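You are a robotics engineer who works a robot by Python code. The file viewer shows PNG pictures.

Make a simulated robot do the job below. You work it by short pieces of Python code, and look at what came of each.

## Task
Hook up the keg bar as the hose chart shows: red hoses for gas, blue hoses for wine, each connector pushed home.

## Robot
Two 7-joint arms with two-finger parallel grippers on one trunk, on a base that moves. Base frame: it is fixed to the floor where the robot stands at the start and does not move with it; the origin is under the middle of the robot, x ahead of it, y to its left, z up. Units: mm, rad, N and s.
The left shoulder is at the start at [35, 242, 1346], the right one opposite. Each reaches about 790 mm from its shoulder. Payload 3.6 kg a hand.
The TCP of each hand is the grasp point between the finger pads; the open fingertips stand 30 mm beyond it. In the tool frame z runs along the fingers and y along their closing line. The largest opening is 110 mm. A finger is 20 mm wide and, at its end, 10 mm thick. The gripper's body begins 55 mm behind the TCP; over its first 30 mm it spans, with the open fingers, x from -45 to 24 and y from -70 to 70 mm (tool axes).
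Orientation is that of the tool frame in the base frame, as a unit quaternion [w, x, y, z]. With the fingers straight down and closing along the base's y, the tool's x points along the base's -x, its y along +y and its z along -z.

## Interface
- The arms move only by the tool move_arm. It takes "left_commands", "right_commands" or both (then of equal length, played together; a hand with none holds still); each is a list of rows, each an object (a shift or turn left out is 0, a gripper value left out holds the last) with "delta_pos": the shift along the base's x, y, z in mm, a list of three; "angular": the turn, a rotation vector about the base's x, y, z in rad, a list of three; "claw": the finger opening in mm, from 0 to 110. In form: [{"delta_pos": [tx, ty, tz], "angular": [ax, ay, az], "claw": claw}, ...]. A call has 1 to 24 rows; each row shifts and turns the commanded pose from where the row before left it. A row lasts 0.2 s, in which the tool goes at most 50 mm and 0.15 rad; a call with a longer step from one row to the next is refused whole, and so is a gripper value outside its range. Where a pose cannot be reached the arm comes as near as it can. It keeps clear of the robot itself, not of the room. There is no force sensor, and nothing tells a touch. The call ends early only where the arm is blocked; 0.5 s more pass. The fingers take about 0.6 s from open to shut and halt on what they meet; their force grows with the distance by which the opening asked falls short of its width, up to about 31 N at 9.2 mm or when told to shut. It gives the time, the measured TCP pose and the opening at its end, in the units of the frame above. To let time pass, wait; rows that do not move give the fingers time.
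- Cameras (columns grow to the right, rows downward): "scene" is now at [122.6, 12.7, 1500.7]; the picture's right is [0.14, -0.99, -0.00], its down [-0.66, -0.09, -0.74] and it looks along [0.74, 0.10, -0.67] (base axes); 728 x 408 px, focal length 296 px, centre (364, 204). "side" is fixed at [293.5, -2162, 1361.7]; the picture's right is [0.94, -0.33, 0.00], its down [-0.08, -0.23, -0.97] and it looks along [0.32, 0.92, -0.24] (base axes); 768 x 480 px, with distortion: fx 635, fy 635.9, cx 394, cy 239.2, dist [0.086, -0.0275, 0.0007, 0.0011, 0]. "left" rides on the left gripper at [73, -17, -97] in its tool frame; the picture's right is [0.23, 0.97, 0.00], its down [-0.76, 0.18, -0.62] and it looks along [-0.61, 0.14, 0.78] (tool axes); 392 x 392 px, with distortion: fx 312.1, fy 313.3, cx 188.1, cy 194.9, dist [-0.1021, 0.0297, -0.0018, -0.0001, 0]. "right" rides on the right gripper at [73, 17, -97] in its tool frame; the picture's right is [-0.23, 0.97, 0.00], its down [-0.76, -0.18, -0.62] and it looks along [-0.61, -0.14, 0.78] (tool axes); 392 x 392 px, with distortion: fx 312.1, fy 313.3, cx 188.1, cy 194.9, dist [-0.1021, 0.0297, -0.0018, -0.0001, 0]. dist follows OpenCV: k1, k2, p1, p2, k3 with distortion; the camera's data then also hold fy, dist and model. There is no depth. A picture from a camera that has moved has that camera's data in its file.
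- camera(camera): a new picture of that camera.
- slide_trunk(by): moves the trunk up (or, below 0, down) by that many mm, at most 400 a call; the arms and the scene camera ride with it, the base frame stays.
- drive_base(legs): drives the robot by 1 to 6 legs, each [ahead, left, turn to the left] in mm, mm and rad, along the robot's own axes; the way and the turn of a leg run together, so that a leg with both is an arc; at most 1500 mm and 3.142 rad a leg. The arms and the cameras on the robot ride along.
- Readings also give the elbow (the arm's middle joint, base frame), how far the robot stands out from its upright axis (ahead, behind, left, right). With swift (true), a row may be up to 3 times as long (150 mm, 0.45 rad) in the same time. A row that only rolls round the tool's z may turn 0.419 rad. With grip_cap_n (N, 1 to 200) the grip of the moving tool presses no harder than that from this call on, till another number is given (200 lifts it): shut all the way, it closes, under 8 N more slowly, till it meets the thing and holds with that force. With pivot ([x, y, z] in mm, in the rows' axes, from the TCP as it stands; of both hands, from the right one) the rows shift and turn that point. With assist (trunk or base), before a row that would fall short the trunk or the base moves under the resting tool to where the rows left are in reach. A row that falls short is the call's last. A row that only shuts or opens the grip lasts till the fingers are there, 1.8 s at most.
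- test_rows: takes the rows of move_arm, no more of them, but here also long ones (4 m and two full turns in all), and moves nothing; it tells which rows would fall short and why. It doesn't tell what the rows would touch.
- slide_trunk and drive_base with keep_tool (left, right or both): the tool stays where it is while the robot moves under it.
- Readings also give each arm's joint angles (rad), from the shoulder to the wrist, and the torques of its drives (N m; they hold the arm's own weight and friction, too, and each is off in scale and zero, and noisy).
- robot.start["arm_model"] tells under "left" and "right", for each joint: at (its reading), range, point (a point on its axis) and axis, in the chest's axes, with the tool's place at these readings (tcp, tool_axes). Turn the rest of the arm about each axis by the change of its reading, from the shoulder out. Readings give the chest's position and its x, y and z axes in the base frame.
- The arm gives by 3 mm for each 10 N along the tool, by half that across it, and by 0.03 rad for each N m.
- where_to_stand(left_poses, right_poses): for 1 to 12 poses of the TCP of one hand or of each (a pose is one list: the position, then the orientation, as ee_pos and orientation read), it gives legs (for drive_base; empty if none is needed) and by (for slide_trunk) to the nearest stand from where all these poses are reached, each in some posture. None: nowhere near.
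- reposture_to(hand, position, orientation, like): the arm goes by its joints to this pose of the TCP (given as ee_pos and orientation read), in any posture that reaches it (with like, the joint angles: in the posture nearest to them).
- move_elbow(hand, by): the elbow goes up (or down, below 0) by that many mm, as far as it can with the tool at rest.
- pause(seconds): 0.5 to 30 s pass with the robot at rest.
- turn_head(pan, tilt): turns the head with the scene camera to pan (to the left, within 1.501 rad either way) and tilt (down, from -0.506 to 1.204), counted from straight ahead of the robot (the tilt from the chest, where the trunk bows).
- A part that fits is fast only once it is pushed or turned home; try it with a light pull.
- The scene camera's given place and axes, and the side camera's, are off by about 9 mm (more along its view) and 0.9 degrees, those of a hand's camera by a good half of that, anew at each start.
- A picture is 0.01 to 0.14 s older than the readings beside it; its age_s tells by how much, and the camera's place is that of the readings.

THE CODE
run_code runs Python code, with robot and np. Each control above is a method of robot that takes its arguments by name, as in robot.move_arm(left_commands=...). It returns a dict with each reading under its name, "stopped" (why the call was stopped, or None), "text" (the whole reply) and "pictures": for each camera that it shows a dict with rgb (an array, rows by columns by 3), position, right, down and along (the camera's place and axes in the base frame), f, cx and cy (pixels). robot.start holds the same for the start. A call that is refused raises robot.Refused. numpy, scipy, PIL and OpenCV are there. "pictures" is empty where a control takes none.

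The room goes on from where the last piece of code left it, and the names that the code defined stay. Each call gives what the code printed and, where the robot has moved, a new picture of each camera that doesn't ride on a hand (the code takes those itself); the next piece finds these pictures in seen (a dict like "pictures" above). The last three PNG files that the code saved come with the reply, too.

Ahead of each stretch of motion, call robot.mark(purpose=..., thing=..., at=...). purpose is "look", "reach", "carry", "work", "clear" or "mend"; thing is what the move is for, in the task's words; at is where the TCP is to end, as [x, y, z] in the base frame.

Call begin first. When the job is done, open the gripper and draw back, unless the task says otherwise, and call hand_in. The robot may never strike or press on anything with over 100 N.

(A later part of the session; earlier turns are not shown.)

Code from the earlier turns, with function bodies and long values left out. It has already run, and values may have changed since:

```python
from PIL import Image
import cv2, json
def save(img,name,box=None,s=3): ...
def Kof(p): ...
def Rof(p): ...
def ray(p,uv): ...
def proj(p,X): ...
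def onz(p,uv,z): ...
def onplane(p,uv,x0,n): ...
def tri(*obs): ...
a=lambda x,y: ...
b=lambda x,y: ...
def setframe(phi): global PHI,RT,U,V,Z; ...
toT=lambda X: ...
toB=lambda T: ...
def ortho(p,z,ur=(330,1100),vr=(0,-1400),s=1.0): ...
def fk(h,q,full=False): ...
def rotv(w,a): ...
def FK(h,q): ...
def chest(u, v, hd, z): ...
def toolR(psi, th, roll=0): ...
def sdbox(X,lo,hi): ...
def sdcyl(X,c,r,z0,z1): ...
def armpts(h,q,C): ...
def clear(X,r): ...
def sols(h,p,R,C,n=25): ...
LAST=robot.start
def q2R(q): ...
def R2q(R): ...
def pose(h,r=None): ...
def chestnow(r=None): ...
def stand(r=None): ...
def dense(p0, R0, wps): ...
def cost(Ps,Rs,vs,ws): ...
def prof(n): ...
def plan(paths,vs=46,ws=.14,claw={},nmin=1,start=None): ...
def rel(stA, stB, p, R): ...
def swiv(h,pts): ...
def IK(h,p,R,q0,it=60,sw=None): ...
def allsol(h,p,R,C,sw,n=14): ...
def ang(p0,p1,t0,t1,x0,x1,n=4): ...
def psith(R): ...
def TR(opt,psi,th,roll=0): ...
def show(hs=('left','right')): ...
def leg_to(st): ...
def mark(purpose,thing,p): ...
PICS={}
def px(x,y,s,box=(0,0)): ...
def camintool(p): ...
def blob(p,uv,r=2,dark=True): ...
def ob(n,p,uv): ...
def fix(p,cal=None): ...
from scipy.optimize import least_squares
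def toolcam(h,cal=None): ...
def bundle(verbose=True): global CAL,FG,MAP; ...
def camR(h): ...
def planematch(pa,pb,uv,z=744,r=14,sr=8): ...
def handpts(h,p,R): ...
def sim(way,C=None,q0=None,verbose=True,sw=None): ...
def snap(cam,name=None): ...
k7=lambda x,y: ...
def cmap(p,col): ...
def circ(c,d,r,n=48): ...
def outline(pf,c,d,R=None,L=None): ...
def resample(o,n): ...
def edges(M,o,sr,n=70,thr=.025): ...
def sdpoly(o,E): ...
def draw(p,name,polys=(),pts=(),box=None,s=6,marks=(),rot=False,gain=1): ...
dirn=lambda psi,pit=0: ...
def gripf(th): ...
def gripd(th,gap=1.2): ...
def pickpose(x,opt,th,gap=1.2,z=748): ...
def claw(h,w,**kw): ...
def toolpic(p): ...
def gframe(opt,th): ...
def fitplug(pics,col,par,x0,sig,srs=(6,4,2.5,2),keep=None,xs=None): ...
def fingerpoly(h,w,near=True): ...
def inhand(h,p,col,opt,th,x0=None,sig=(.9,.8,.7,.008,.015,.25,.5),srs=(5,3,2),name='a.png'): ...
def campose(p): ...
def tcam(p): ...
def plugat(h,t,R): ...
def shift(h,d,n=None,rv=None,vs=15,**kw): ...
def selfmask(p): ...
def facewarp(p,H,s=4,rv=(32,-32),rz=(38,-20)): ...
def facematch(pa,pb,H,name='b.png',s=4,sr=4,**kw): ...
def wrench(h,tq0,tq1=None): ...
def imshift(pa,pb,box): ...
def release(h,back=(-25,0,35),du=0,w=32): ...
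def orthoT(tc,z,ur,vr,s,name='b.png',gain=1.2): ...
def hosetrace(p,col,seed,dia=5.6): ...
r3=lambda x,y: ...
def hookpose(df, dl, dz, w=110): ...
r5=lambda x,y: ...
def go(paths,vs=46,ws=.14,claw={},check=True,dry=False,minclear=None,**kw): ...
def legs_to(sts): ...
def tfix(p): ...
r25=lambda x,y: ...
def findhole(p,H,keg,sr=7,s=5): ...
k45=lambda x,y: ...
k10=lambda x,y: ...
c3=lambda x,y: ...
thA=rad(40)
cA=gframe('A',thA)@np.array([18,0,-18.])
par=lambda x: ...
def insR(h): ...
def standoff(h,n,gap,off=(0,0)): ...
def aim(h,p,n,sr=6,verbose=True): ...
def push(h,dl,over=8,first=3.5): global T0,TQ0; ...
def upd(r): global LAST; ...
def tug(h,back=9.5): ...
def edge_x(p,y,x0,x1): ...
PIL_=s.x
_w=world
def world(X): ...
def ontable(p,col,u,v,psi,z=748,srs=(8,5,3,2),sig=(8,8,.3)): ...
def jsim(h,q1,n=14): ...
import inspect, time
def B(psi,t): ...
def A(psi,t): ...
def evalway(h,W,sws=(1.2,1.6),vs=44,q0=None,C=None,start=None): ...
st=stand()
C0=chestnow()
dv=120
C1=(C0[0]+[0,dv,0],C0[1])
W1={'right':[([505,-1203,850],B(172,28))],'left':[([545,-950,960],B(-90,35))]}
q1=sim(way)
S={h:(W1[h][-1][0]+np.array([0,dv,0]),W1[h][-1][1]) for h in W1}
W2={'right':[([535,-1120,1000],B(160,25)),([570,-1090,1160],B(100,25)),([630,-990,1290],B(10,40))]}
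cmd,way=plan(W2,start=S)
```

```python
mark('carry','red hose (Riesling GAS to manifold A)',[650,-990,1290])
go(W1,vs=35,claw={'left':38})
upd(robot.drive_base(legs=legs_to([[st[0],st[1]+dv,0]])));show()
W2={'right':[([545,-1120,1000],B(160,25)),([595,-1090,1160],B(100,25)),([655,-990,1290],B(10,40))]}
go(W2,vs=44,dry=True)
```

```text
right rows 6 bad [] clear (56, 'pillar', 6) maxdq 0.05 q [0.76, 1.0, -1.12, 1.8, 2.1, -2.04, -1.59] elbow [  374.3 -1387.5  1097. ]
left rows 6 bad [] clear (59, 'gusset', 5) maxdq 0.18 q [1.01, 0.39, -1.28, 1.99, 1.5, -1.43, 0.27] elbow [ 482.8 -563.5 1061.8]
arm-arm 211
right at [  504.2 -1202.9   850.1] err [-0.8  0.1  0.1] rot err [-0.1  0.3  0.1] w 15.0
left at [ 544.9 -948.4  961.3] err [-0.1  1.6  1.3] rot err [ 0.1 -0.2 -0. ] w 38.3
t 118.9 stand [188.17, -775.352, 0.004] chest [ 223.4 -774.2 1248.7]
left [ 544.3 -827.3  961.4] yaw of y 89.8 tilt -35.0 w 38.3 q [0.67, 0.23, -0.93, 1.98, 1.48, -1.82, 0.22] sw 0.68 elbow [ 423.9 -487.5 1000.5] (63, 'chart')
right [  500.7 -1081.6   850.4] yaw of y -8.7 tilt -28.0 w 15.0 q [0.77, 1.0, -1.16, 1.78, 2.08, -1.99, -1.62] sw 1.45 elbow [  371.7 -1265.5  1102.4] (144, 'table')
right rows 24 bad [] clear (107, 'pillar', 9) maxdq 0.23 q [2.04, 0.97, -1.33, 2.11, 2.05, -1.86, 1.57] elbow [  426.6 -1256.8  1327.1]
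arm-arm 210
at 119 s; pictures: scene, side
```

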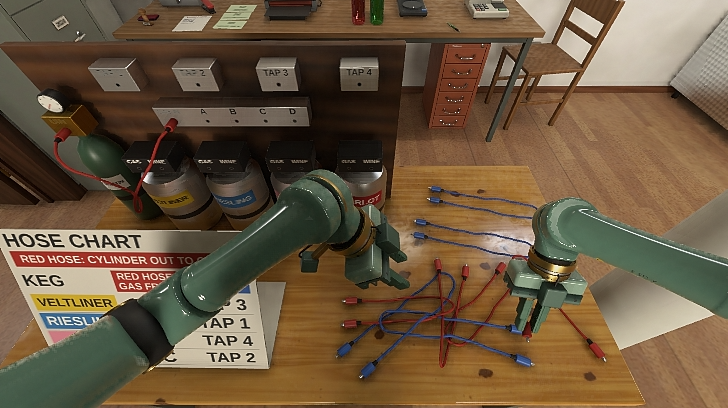

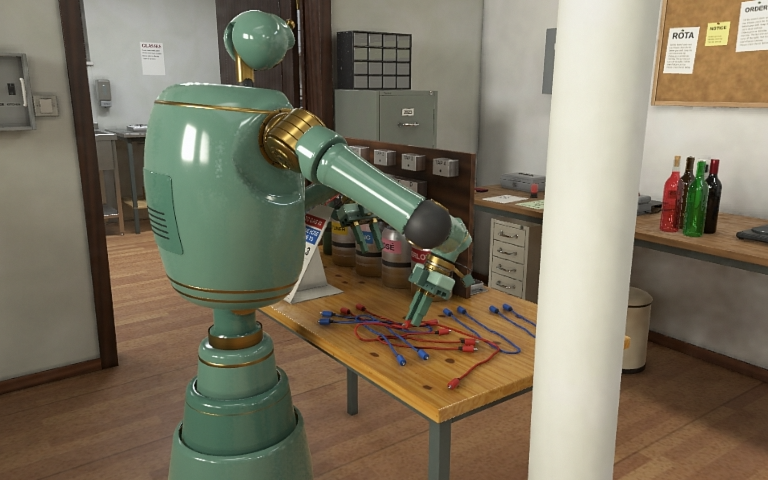

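```python
go(W2,vs=44,check=False);show()
ps=snap('scene','S21');pd=snap('side','D21');pl=snap('left','L31')
save(ps['rgb'],'a.png',(330,60,660,408),3);save(pd['rgb'],'b.png',(300,60,560,420),3);draw(pl,'c.png',s=2.2,gain=1.2)
```

```text
right at [ 656.  -992.9 1287.7] err [ 1.  -2.9 -2.3] rot err [-0.  -0.3  0.4] w 14.9
t 124.7 stand [188.209, -775.889, 0.004] chest [ 223.4 -776.8 1249. ]
left [ 545.5 -828.8  961. ] yaw of y 89.7 tilt -34.9 w 38.3 q [0.67, 0.23, -0.93, 1.98, 1.48, -1.82, 0.22] sw 0.68 elbow [ 423.9 -487.5 1000.5] (63, 'chart')
right [ 656.  -992.9 1287.7] yaw of y -169.6 tilt -40.3 w 14.9 q [1.99, 0.96, -1.27, 2.11, 2.05, -1.9, 1.59] sw 1.41 elbow [  430.7 -1255.9  1315.9] (116, 'pillar')
at 125 s; pictures: scene, side, a.png, b.png, c.png
```

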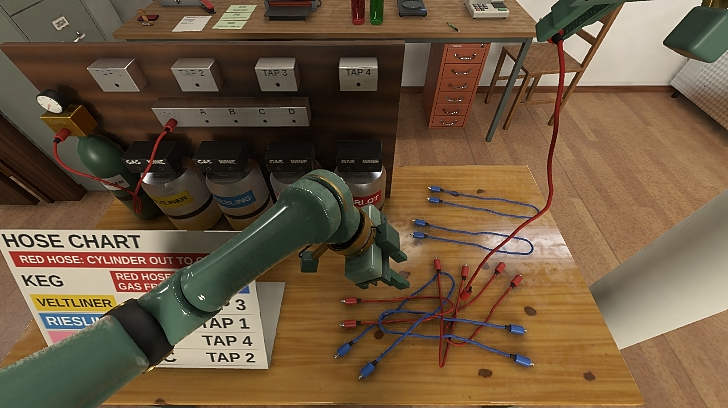

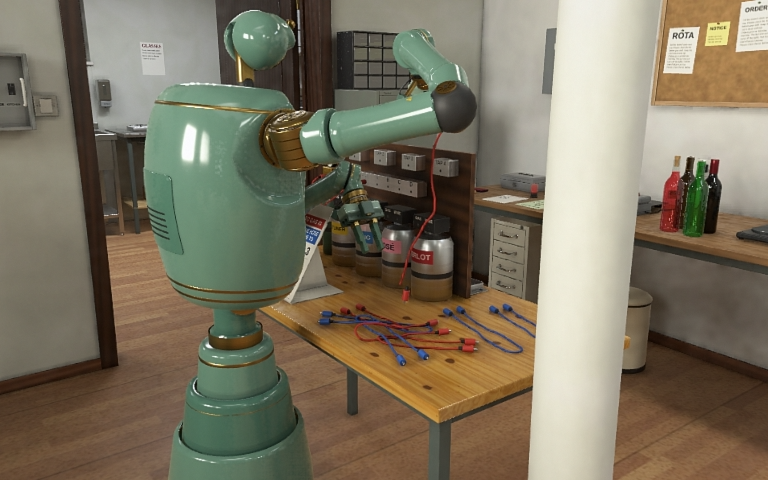

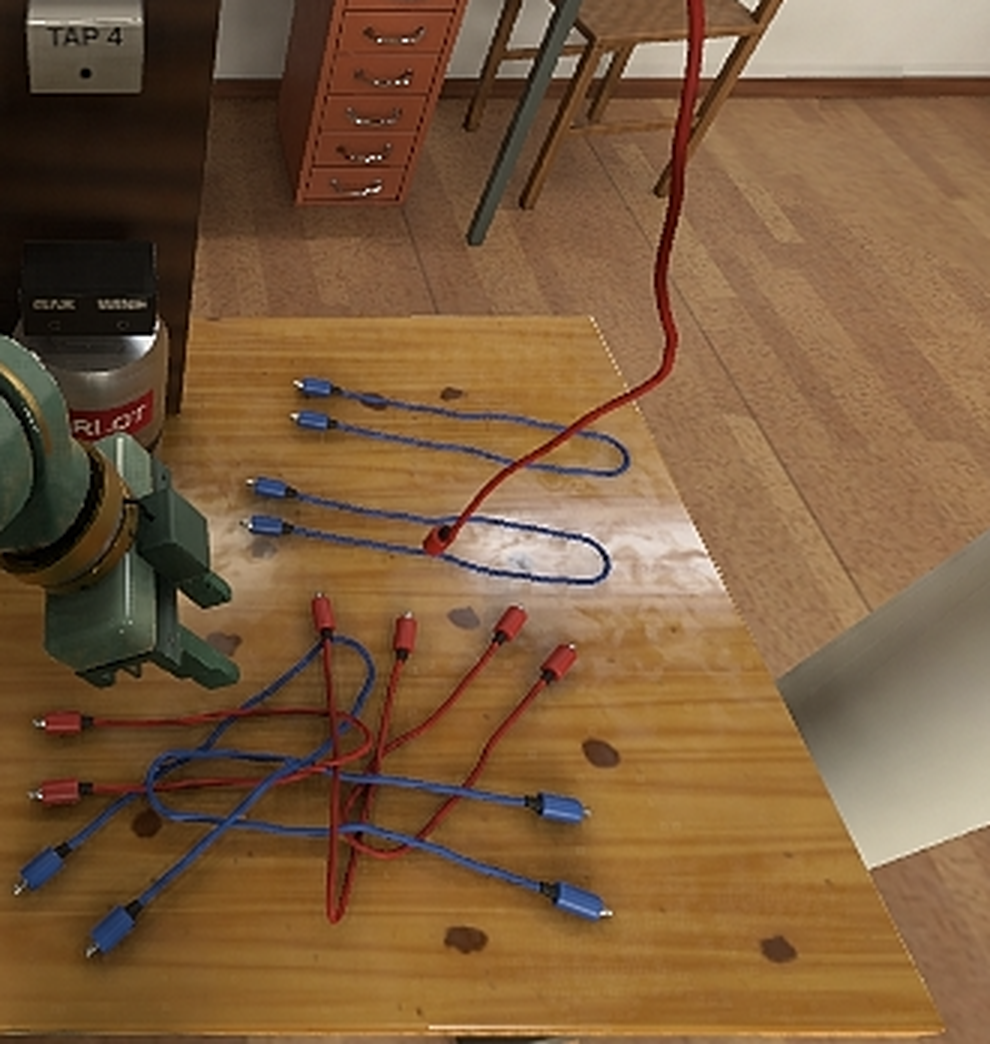

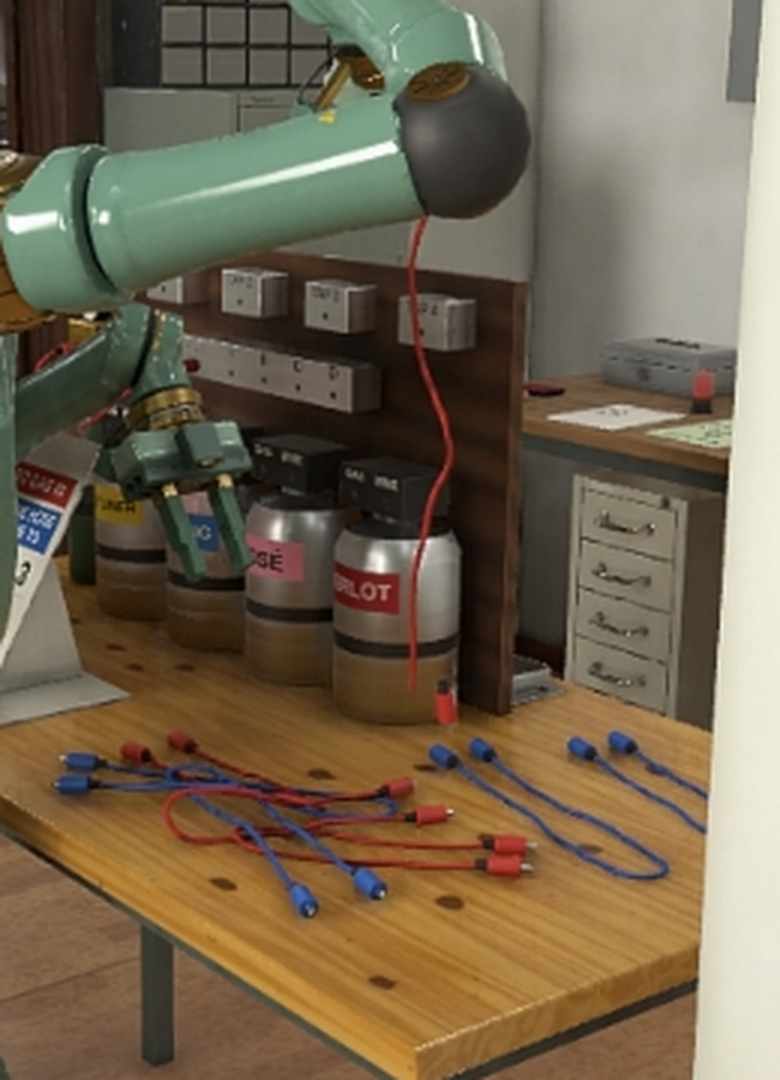

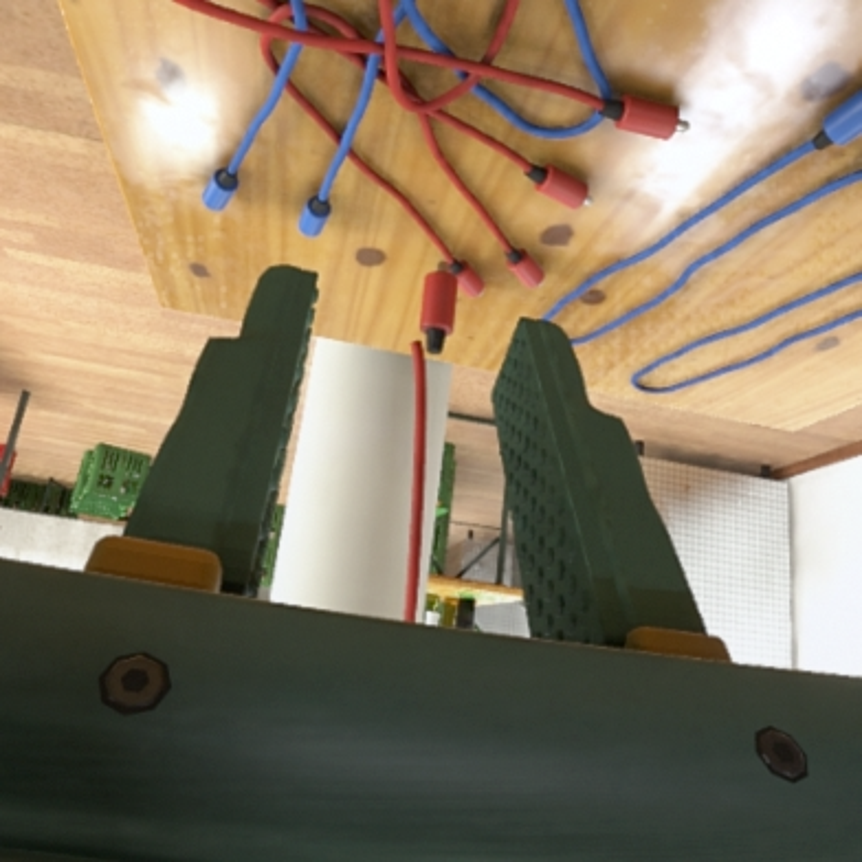

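```python
ims=[]
for i in range(8):
    r=robot.camera(camera='left');p=r['pictures']['left'];ims.append(p['rgb'][90:200,130:270]);print(r.get('time'),end=' ')
    time.sleep(.1)
save(np.vstack([np.hstack(ims[:4]),np.hstack(ims[4:])]),'a.png',None,2.5)
```

```text
None None None None None None None None
at 130 s; pictures: a.png
```

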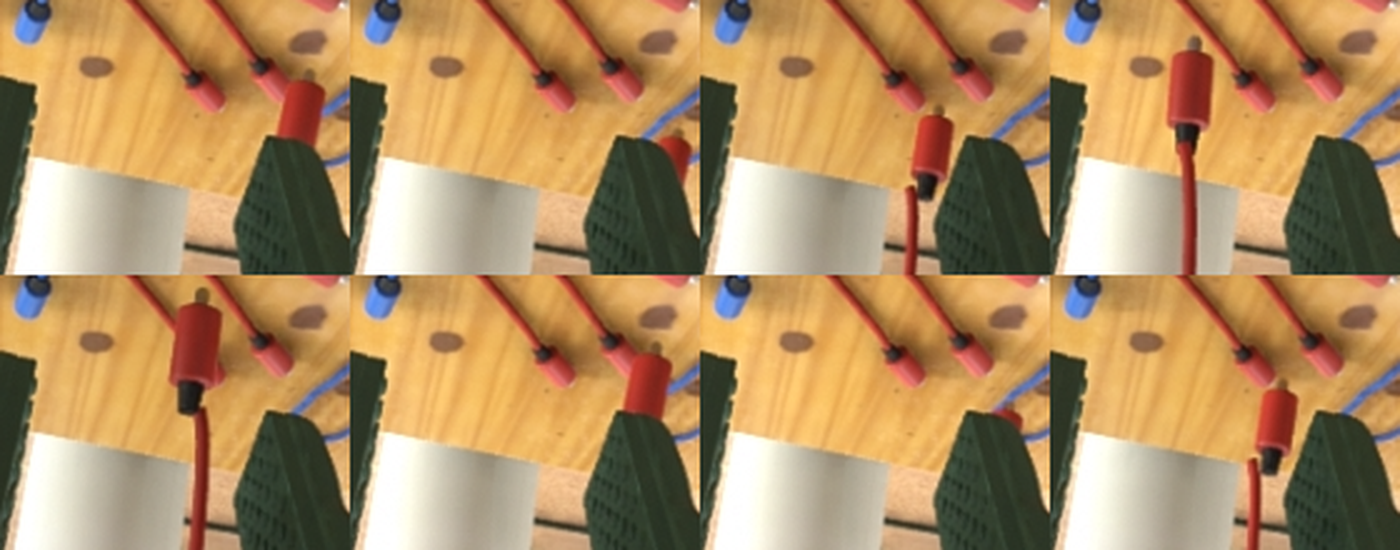

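```python
def strip(cam,box,n=8,s=2.5,name='a.png',dt=.1):
    ims=[]
    for i in range(n):
        p=robot.camera(camera=cam)['pictures'][cam];ims.append(p['rgb'][box[1]:box[3],box[0]:box[2]]);time.sleep(dt)
    save(np.vstack([np.hstack(ims[:n//2]),np.hstack(ims[n//2:])]),name,None,s)
upd(robot.pause(seconds=8))
strip('left',(130,90,270,200))
```

```text
at 143 s; pictures: scene, side, a.png
```

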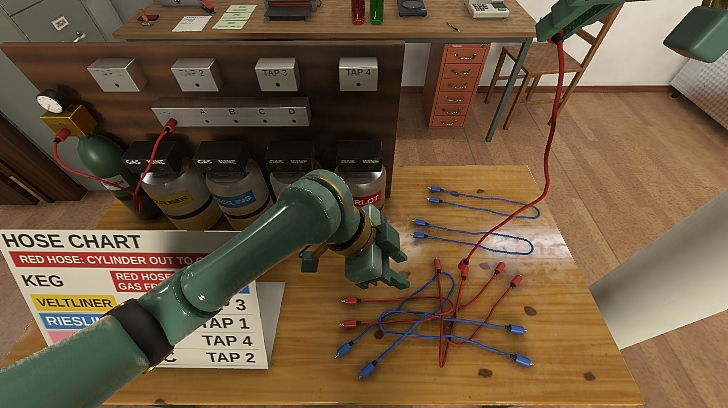

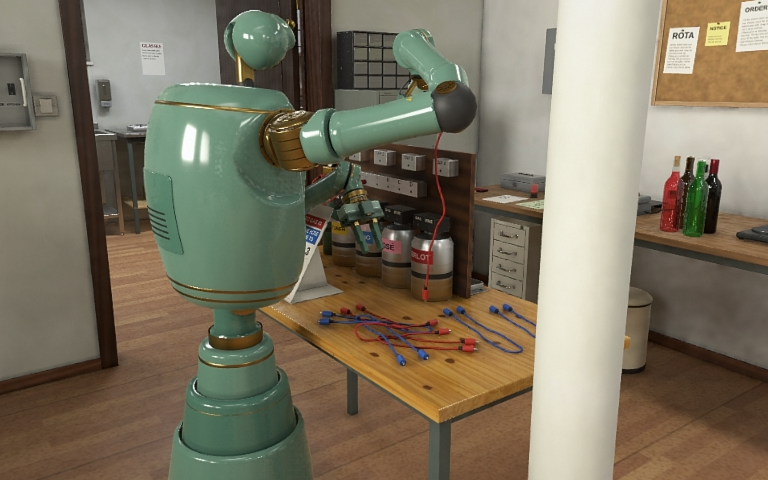

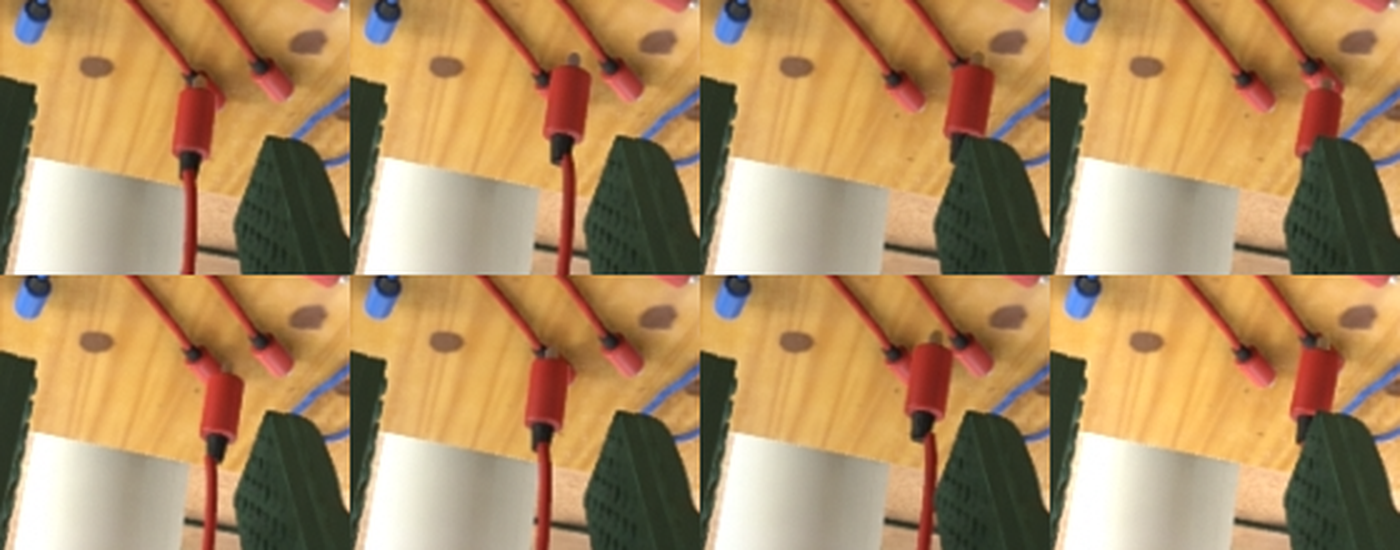

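```python
upd(robot.pause(seconds=24))
strip('left',(130,90,270,200))
ps=snap('scene','S22');pd=snap('side','D22');pl=snap('left','L32')
save(ps['rgb'],'b.png',(440,240,500,300),10);save(pd['rgb'],'c.png',(400,265,460,325),10)
```

```text
at 168 s; pictures: scene, side, a.png, b.png, c.png
```

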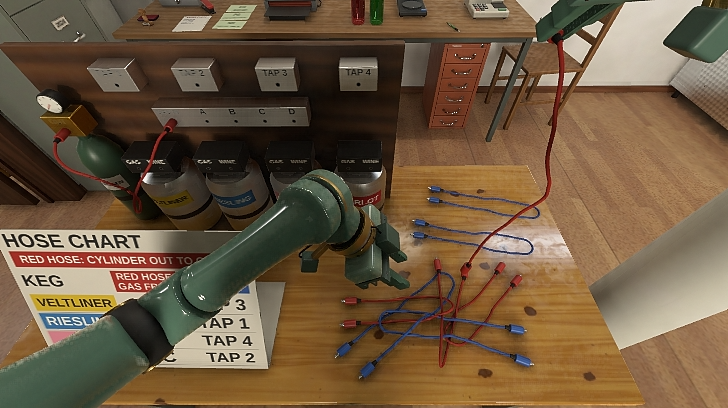

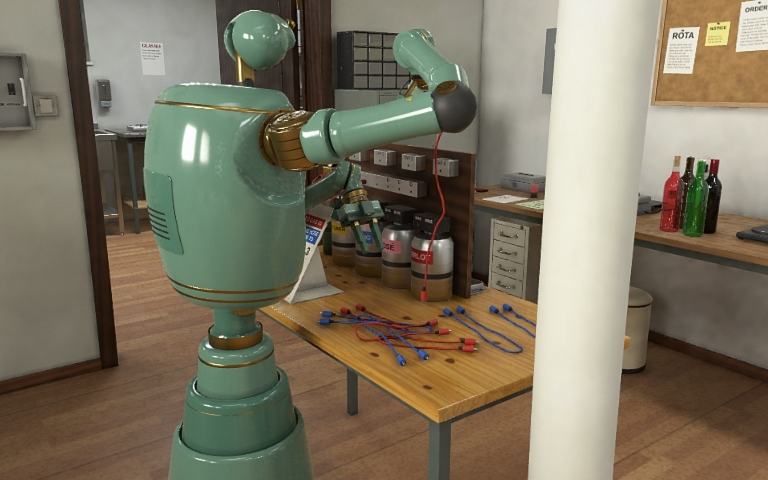

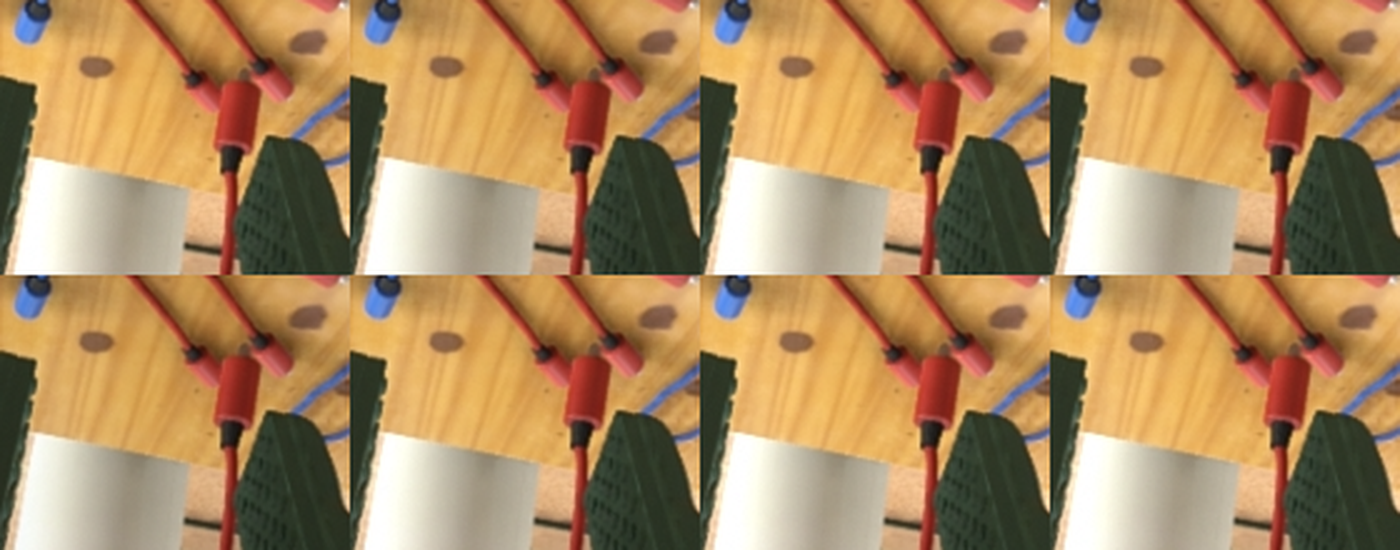

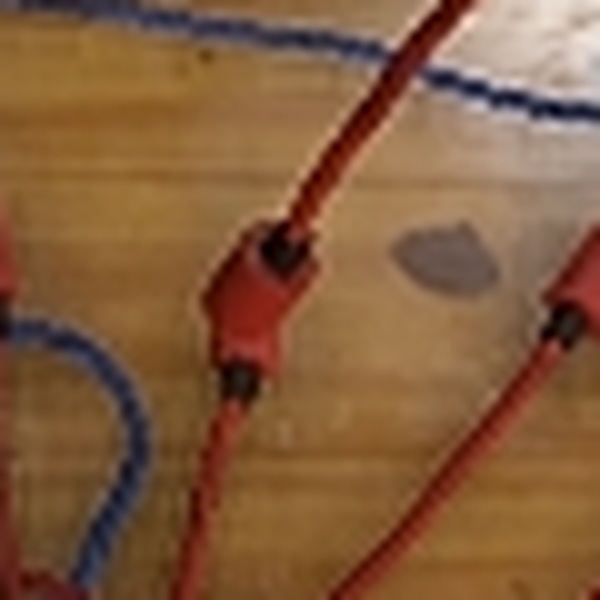

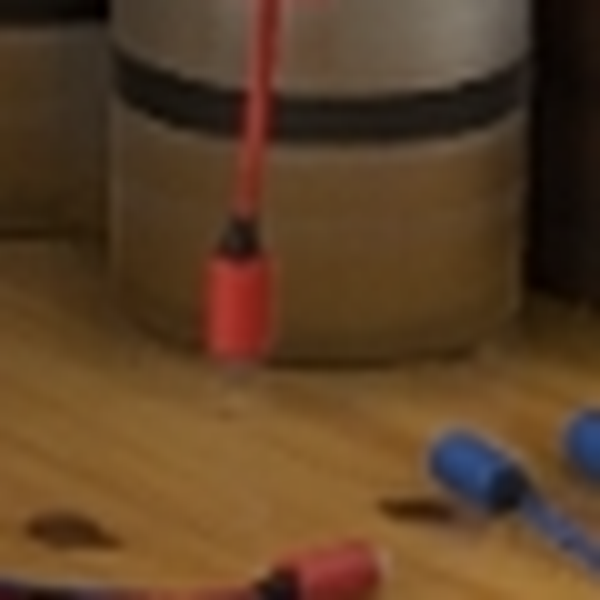

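```python
DN=np.array([0,0,-1.])
X,e=tri((tfix(pl),px(238,117,2.5,(130,90))),(tfix(pd),px(240,307,10,(400,265))));print(X,e)
Xr,e=tri((tfix(pl),px(231,157,2.5,(130,90))),(tfix(pd),px(240,238,10,(400,265))),(tfix(ps),px(283,250,10,(440,240))));print(Xr,e)
def hang(pics,col,x0,srs=(3,2,1.5),sig=6.,wts=None,name='a.png'):
    tcs=[tfix(p) for p in pics];Ms=[cmap(p,col) for p in pics];x0=np.array(x0,float);x=x0.copy();wts=wts or [1]*len(pics)
    for sr in srs:
        E=[]
        for p,tc,M in zip(pics,tcs,Ms):
            e=edges(M,outline(tc,x,DN),sr)
            if p['cam'] in('left','right') and len(e):
                m=selfmask(p);e=e[m[np.clip(e[:,1].round().astype(int),0,391),np.clip(e[:,0].round().astype(int),0,391)]>0]
            E.append(e)
        res=lambda y:np.concatenate([w_*sdpoly(outline(tc,y,DN),e) for tc,e,w_ in zip(tcs,E,wts) if len(e)]);w=1
        for it in range(3):
            x=least_squares(lambda y:np.r_[w*res(y),(y-x0)/sig],x,max_nfev=15).x;w=1/np.sqrt(1+(res(x)/.6)**2)
    ims=[]
    for p,tc,e in zip(pics,tcs,E):
        m=proj(tc,x);k=max(14,int(1.3*np.ptp(outline(tc,x,DN),axis=0).max()));b=(int(m[0])-k,int(m[1])-k,int(m[0])+k,int(m[1])+k)
        ims.append(cv2.resize(draw(p,None,[outline(tc,x,DN)],[e],b,200/k,gain=1.2),(400,400)))
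    if name: Image.fromarray(np.hstack(ims)).save(name)
    print('hanging plug',x,'res %.2f'%np.median(np.abs(res(x))),[len(e) for e in E]);return x
pc=hang([pl,pd,ps],'red',X)
```

```text
[ 598.4 -986.7  843.8] [0.4 0.4]
[ 597.1 -987.4  861.7] [0.5 0.3 0.6]
hanging plug [ 598.  -987.1  845.1] res 0.34 [49, 70, 58]
at 168 s; pictures: a.png
```

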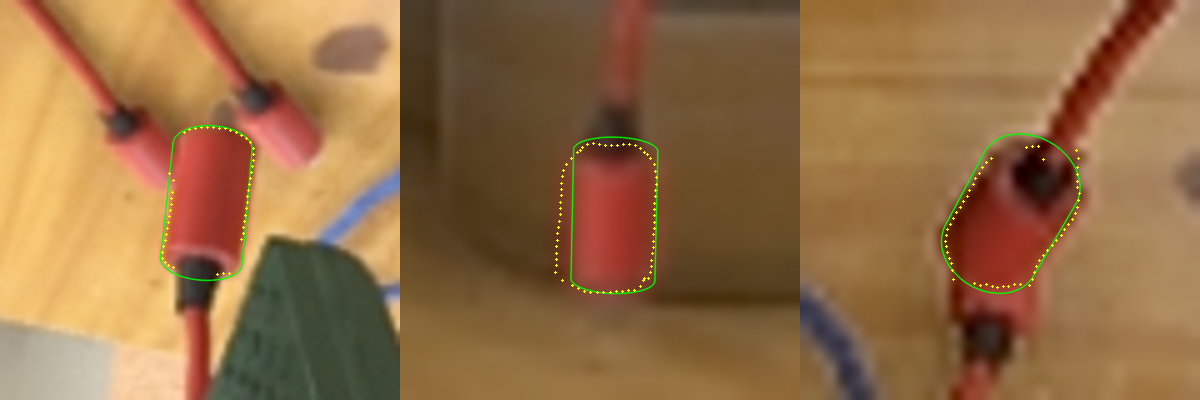

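```python
Rh=B(-90,50);print(Rh@gframe('A',thA)@[1,0,0])
tg=pc-Rh@cA;print(tg)
mark('reach','red hose (Riesling GAS to manifold A), second connector',tg)
go({'left':[(tg-Rh[:,2]*45,Rh)]},vs=40)
pl=snap('left','L33');pd=snap('side');ps=snap('scene')
pc2=hang([pl,pd,PICS['L32']],'red',pc);print(pc2-pc)
draw(pl,'b.png',s=2,gain=1.2);show(('left',))
```

```text
[-0.  0. -1.]
[ 598.  -969.1  863.1]
left rows 5 bad [] clear (39, 'chart', 4) maxdq 0.17 q [0.71, 0.03, -1.04, 1.41, 1.36, -1.14, -0.36] elbow [ 435.2 -550.1 1000.5]
arm-arm 252
left at [ 597.2 -933.6  893.6] err [-0.7  1.   1.6] rot err [ 0.3  0.1 -0.1] w 38.3
hanging plug [ 598.3 -986.3  845. ] res 0.44 [45, 70, 51]
[ 0.3  0.7 -0.1]
t 169.8 stand [188.209, -775.889, 0.004] chest [ 223.3 -776.7 1249. ]
left [ 597.2 -933.6  893.6] yaw of y 89.9 tilt -49.7 w 38.3 q [0.6, -0.05, -0.87, 1.41, 1.29, -1.31, -0.4] sw 0.45 elbow [ 407.1 -572.3  983.3] (56, 'chart')
at 170 s; pictures: scene, side, a.png, b.png
```

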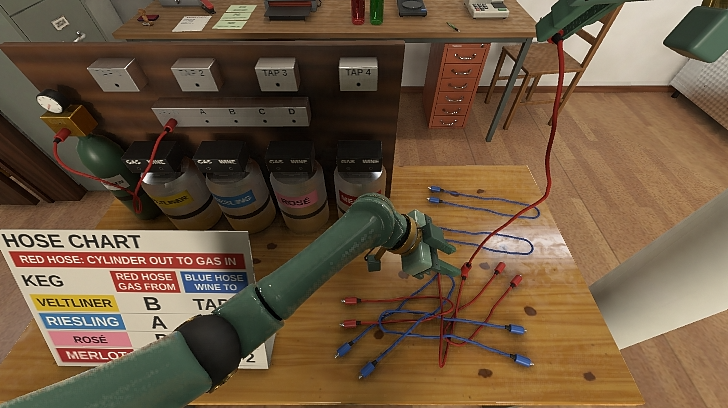

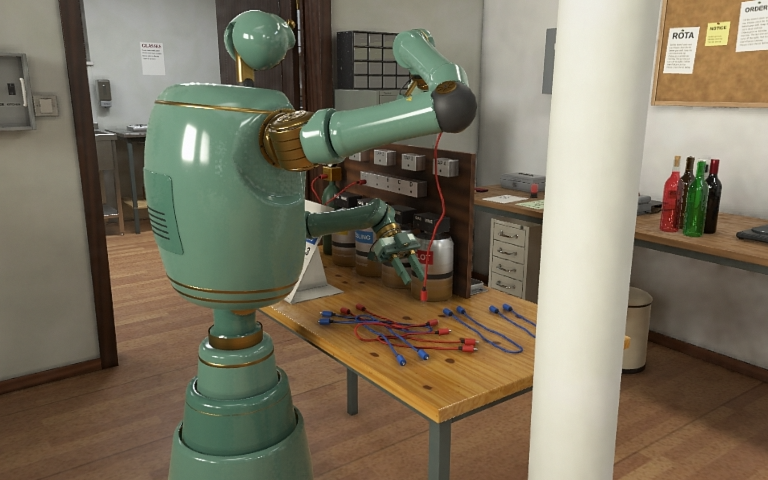

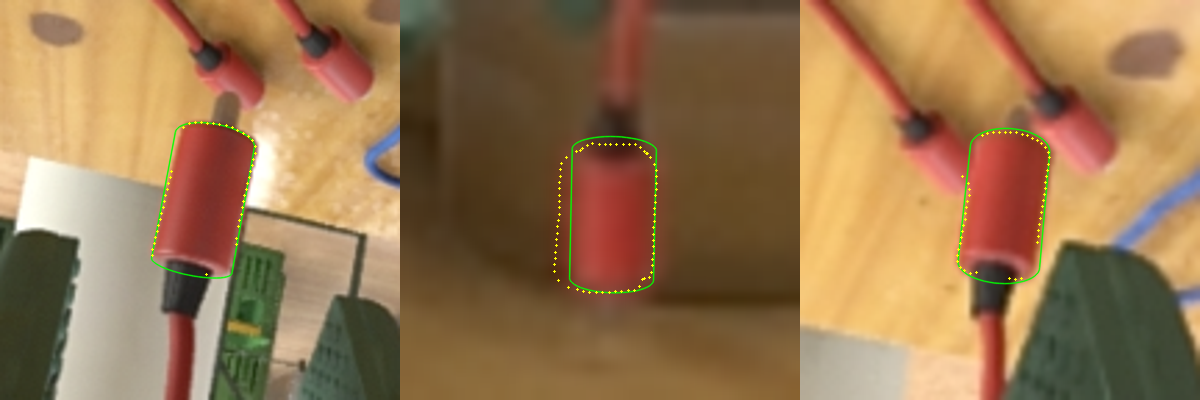

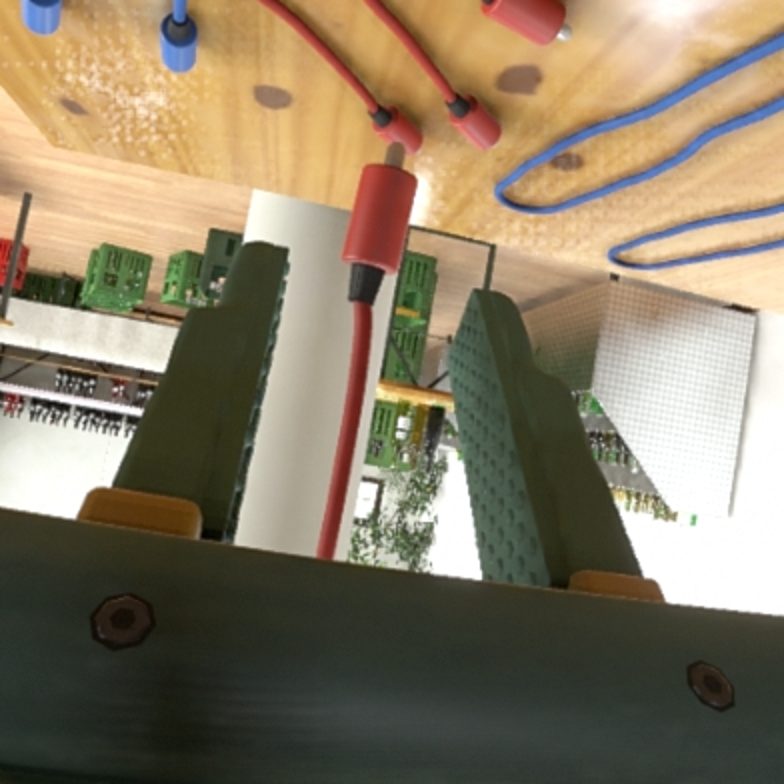

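```python
tg=pc2-Rh@cA
go({'left':[(tg,Rh)]},vs=20)
claw('left',0)
p=snap('left','L34');inhand('left',p,'red','A',thA,x0=[18.6,0,-19]);show()
```

```text
left rows 3 bad [] clear (55, 'chart', 0) maxdq 0.08 q [0.62, -0.14, -0.92, 1.21, 1.25, -1.15, -0.52] elbow [ 411.7 -601.5  992. ]
arm-arm 289
left at [ 597.8 -970.   861.7] err [-0.4 -1.7 -1.3] rot err [-0.3  0.1  0.3] w 38.3
left width 14.1
left in hand f,l,up [ 16.8   0.  -19.5] prior [ 18.6   0.  -19. ] yaw,pitch [-0.1  0.4] R,L [ 7.8 24.7] res 0.29 44
t 171.5 stand [188.209, -775.889, 0.004] chest [ 223.4 -776.8 1249. ]
left [ 598.6 -968.1  861.5] yaw of y 90.4 tilt -50.2 w 14.1 q [0.59, -0.17, -0.86, 1.2, 1.22, -1.18, -0.54] sw 0.38 elbow [ 404.4 -608.8  987.6] (75, 'chart')
right [ 656.  -992.8 1287.6] yaw of y -169.6 tilt -40.3 w 14.9 q [1.99, 0.96, -1.27, 2.11, 2.05, -1.9, 1.58] sw 1.41 elbow [  431.8 -1257.5  1316.7] (116, 'pillar')
at 172 s; pictures: scene, side, a.png
```

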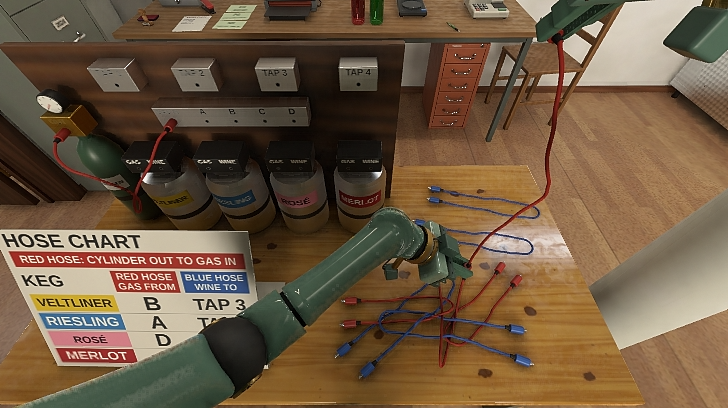

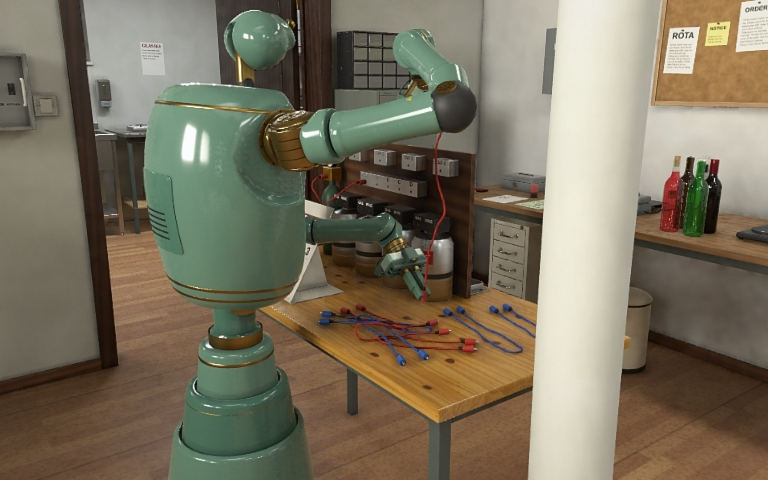

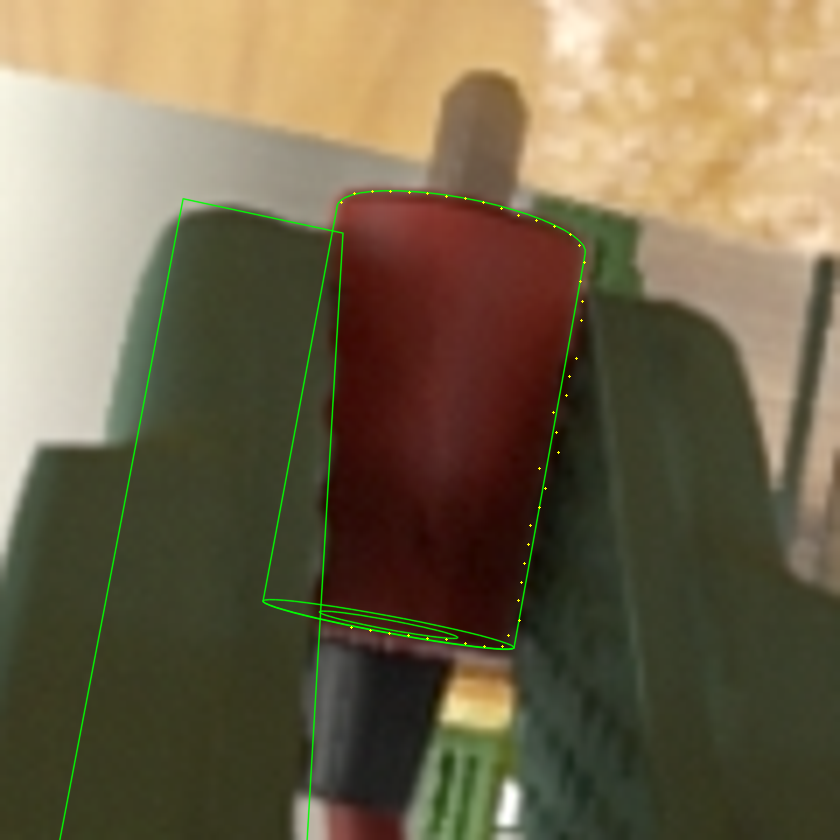

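```python
cA=gframe('A',thA)@np.array([19.5,0,-18.5])
W={'left':[([600,-935,905],B(-100,42)),([620,-850,1030],B(-140,0)),([675,-770,1170],insR('left'))],'right':[([680,-1010,1240],insR('right'))]}
go(W,vs=44,dry=True)
cmd,way=plan(W,vs=44)
print([round(np.linalg.norm(a[0]-b[0])) for a,b in zip(way['left'],way['right'])])
# reach at the plugging stand
for stv in(-450,-500):
  Cp=chest(192,stv,0,1245)
  for h,n in(('left','G2'),('right','A')):
    for gap in(34,-11):
        p_,R_=standoff(h,n,gap);s=allsol(h,p_,R_,Cp,1.1,6)
        print(stv,h,n,gap,[(np.round(q,2).tolist(),clear(*armpts(h,q,Cp)[:2])) for q in s if q[5]<0][:1])
```

```text
left rows 17 bad [] clear (54, 'gusset', 11) maxdq 0.26 q [1.34, 0.11, -1.01, 1.9, 1.87, -2.84, -0.64] elbow [ 544.2 -525.5 1162.3]
right rows 17 bad [] clear (113, 'pillar', 9) maxdq 0.01 q [1.87, 0.9, -1.29, 1.99, 2.09, -2.06, 1.75] elbow [  452.4 -1245.6  1299.1]
arm-arm 59
[431, 415, 389, 371, 354, 338, 323, 309, 297, 285, 274, 263, 254, 249, 245, 245, 248, 250]
-450 left G2 34 [([1.06, 0.2, -1.29, 1.65, 0.98, -1.89, -1.27], (20, 'gusset'))]
-450 left G2 -11 [([1.1, 0.15, -1.26, 1.46, 0.93, -1.73, -1.43], (17, 'gusset'))]
-450 right A 34 [([1.29, 0.09, -1.16, 1.32, 1.31, -1.93, 1.66], (51, 'gusset'))]
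-450 right A -11 [([1.35, 0.0, -1.15, 1.04, 1.24, -1.75, 1.45], (10, 'taps'))]
-500 left G2 34 [([1.02, 0.35, -1.24, 1.77, 0.98, -1.87, -1.32], (20, 'gusset'))]
-500 left G2 -11 [([1.07, 0.29, -1.22, 1.58, 0.94, -1.72, -1.47], (20, 'gusset'))]
-500 right A 34 [([1.33, -0.07, -1.18, 1.15, 1.26, -1.88, 1.66], (52, 'gusset'))]
-500 right A -11 [([1.39, -0.17, -1.16, 0.82, 1.19, -1.68, 1.42], (10, 'taps'))]
at 172 s; pictures: scene, side
```

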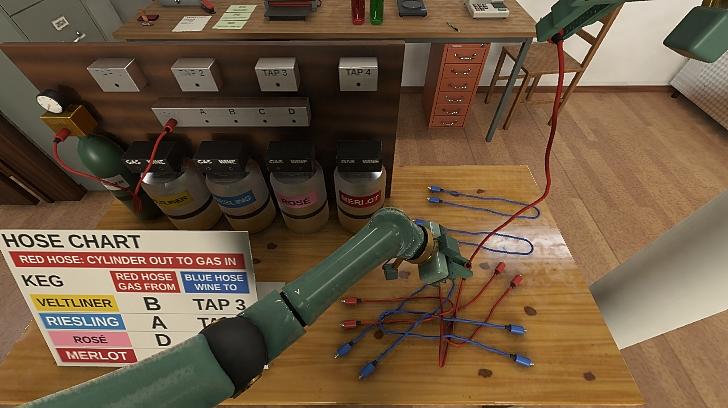

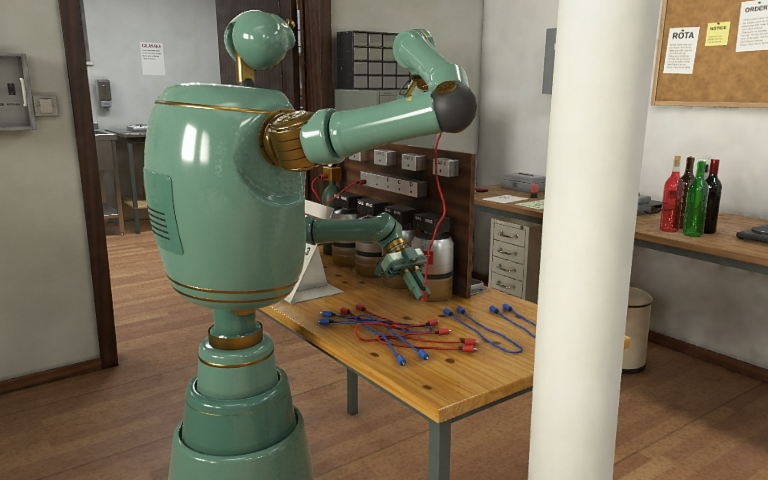

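```python
def detail(h,q,C):
    X,r,pts=armpts(h,q,C);o=world(X);m={k:(round(float((d-r).min())),int((d-r).argmin())) for k,d in o.items()};ks=sorted(m,key=lambda k:m[k][0])[:3]
    return [(k,m[k][0],X[m[k][1]].round().tolist(),r[m[k][1]]) for k in ks]
for cz in(1245,1320):
  Cp=chest(192,-470,0,cz);p_,R_=standoff('left','G2',34)
  for sw_ in(.5,.8,1.1,1.5):
    s=[q for q in allsol('left',p_,R_,Cp,sw_,6) if q[5]<0]
    if s: print(cz,sw_,np.round(s[0],2).tolist(),detail('left',s[0],Cp))
```

```text
1245 0.5 [0.67, 0.04, -0.8, 1.7, 0.65, -2.0, -1.68] [('gusset', 20, [584.0, -445.0, 1132.0], np.float64(48.0)), ('chart', 36, [630.0, -419.0, 1021.0], np.float64(10.0)), ('keg', 92, [681.0, -504.0, 1037.0], np.float64(10.0))]
1245 0.8 [0.85, 0.17, -1.02, 1.7, 0.83, -1.98, -1.46] [('gusset', 20, [584.0, -445.0, 1132.0], np.float64(48.0)), ('chart', 36, [630.0, -419.0, 1021.0], np.float64(10.0)), ('keg', 92, [681.0, -504.0, 1037.0], np.float64(10.0))]
1245 1.1 [1.05, 0.26, -1.27, 1.7, 0.98, -1.88, -1.29] [('gusset', 20, [584.0, -445.0, 1132.0], np.float64(48.0)), ('chart', 36, [630.0, -419.0, 1021.0], np.float64(10.0)), ('keg', 92, [681.0, -504.0, 1037.0], np.float64(10.0))]
1245 1.5 [1.35, 0.29, -1.63, 1.7, 1.11, -1.68, -1.1] [('gusset', 20, [584.0, -445.0, 1132.0], np.float64(48.0)), ('chart', 36, [630.0, -419.0, 1021.0], np.float64(10.0)), ('keg', 92, [681.0, -504.0, 1037.0], np.float64(10.0))]
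1320 0.5 [0.58, 0.06, -0.84, 1.57, 0.45, -1.72, -1.76] [('gusset', 20, [584.0, -445.0, 1132.0], np.float64(48.0)), ('chart', 36, [630.0, -419.0, 1021.0], np.float64(10.0)), ('keg', 92, [681.0, -504.0, 1037.0], np.float64(10.0))]
1320 0.8 [0.75, 0.17, -1.08, 1.57, 0.62, -1.71, -1.54] [('gusset', 20, [584.0, -445.0, 1132.0], np.float64(48.0)), ('chart', 36, [630.0, -419.0, 1021.0], np.float64(10.0)), ('keg', 92, [681.0, -504.0, 1037.0], np.float64(10.0))]
1320 1.1 [0.95, 0.25, -1.34, 1.57, 0.77, -1.66, -1.35] [('gusset', 20, [584.0, -445.0, 1132.0], np.float64(48.0)), ('chart', 36, [630.0, -419.0, 1021.0], np.float64(10.0)), ('keg', 92, [681.0, -504.0, 1037.0], np.float64(10.0))]
1320 1.5 [1.23, 0.26, -1.71, 1.57, 0.92, -1.52, -1.12] [('gusset', 20, [584.0, -445.0, 1132.0], np.float64(48.0)), ('chart', 36, [630.0, -419.0, 1021.0], np.float64(10.0)), ('keg', 92, [681.0, -504.0, 1037.0], np.float64(10.0))]
at 172 s; pictures: none, as the robot has not moved
```

```python
def world(X):
    o=_w(X);o['pillar']=sdcyl(X,PIL_[:2],PIL_[2]+3,0,3000);o['gusset']=np.maximum(o['gusset'],X[:,2]-1003);return o
mark('carry','red hose to Riesling GAS',standoff('left','G2',34)[0])
go(W,vs=44);show()
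stP=[194,-460,0];s0=stand();C1=(chestnow()[0]+[stP[0]-s0[0],stP[1]-s0[1],0],chestnow()[1])
for h in('left','right'): print(h,detail(h,np.array(LAST[h+'_joint angles']),C1))
```

```text
left rows 17 bad [] clear (55, 'gusset', 10) maxdq 0.26 q [1.34, 0.11, -1.01, 1.9, 1.87, -2.84, -0.64] elbow [ 544.2 -525.5 1162.3]
right rows 17 bad [] clear (113, 'pillar', 9) maxdq 0.01 q [1.87, 0.9, -1.29, 1.99, 2.09, -2.06, 1.75] elbow [  452.4 -1245.6  1299.1]
arm-arm 59
left at [ 674.3 -770.8 1170.4] err [-0.7 -0.8  0.4] rot err [ 0.2 -0.2 -0.2] w 14.1
right at [  678.3 -1007.4  1242.4] err [-1.7  2.6  2.4] rot err [ 0.3  0.1 -0.5] w 14.9
t 175.4 stand [188.209, -775.889, 0.004] chest [ 222.9 -776.3 1250.2]
left [ 674.3 -770.8 1170.4] yaw of y -0.1 tilt 39.8 w 14.1 q [1.54, 0.2, -1.22, 1.9, 1.76, -2.44, -0.78] sw 1.33 elbow [ 554.9 -502.6 1217.8] (162, 'chart')
right [  678.3 -1007.4  1242.4] yaw of y 179.5 tilt -30.3 w 14.9 q [1.97, 0.91, -1.4, 1.99, 2.09, -1.98, 1.73] sw 1.49 elbow [  446.4 -1244.7  1314.3] (116, 'pillar')
left [('chart', 161, [558.0, -183.0, 1220.0], np.float64(55.0)), ('gusset', 162, [558.0, -183.0, 1220.0], np.float64(55.0)), ('taps', 191, [650.0, -426.0, 1230.0], np.float64(10.0))]
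right [('taps', 214, [682.0, -667.0, 1316.0], np.float64(10.0)), ('board', 228, [682.0, -667.0, 1316.0], np.float64(10.0)), ('gusset', 269, [571.0, -674.0, 1292.0], np.float64(20.0))]
at 175 s; pictures: scene, side
```

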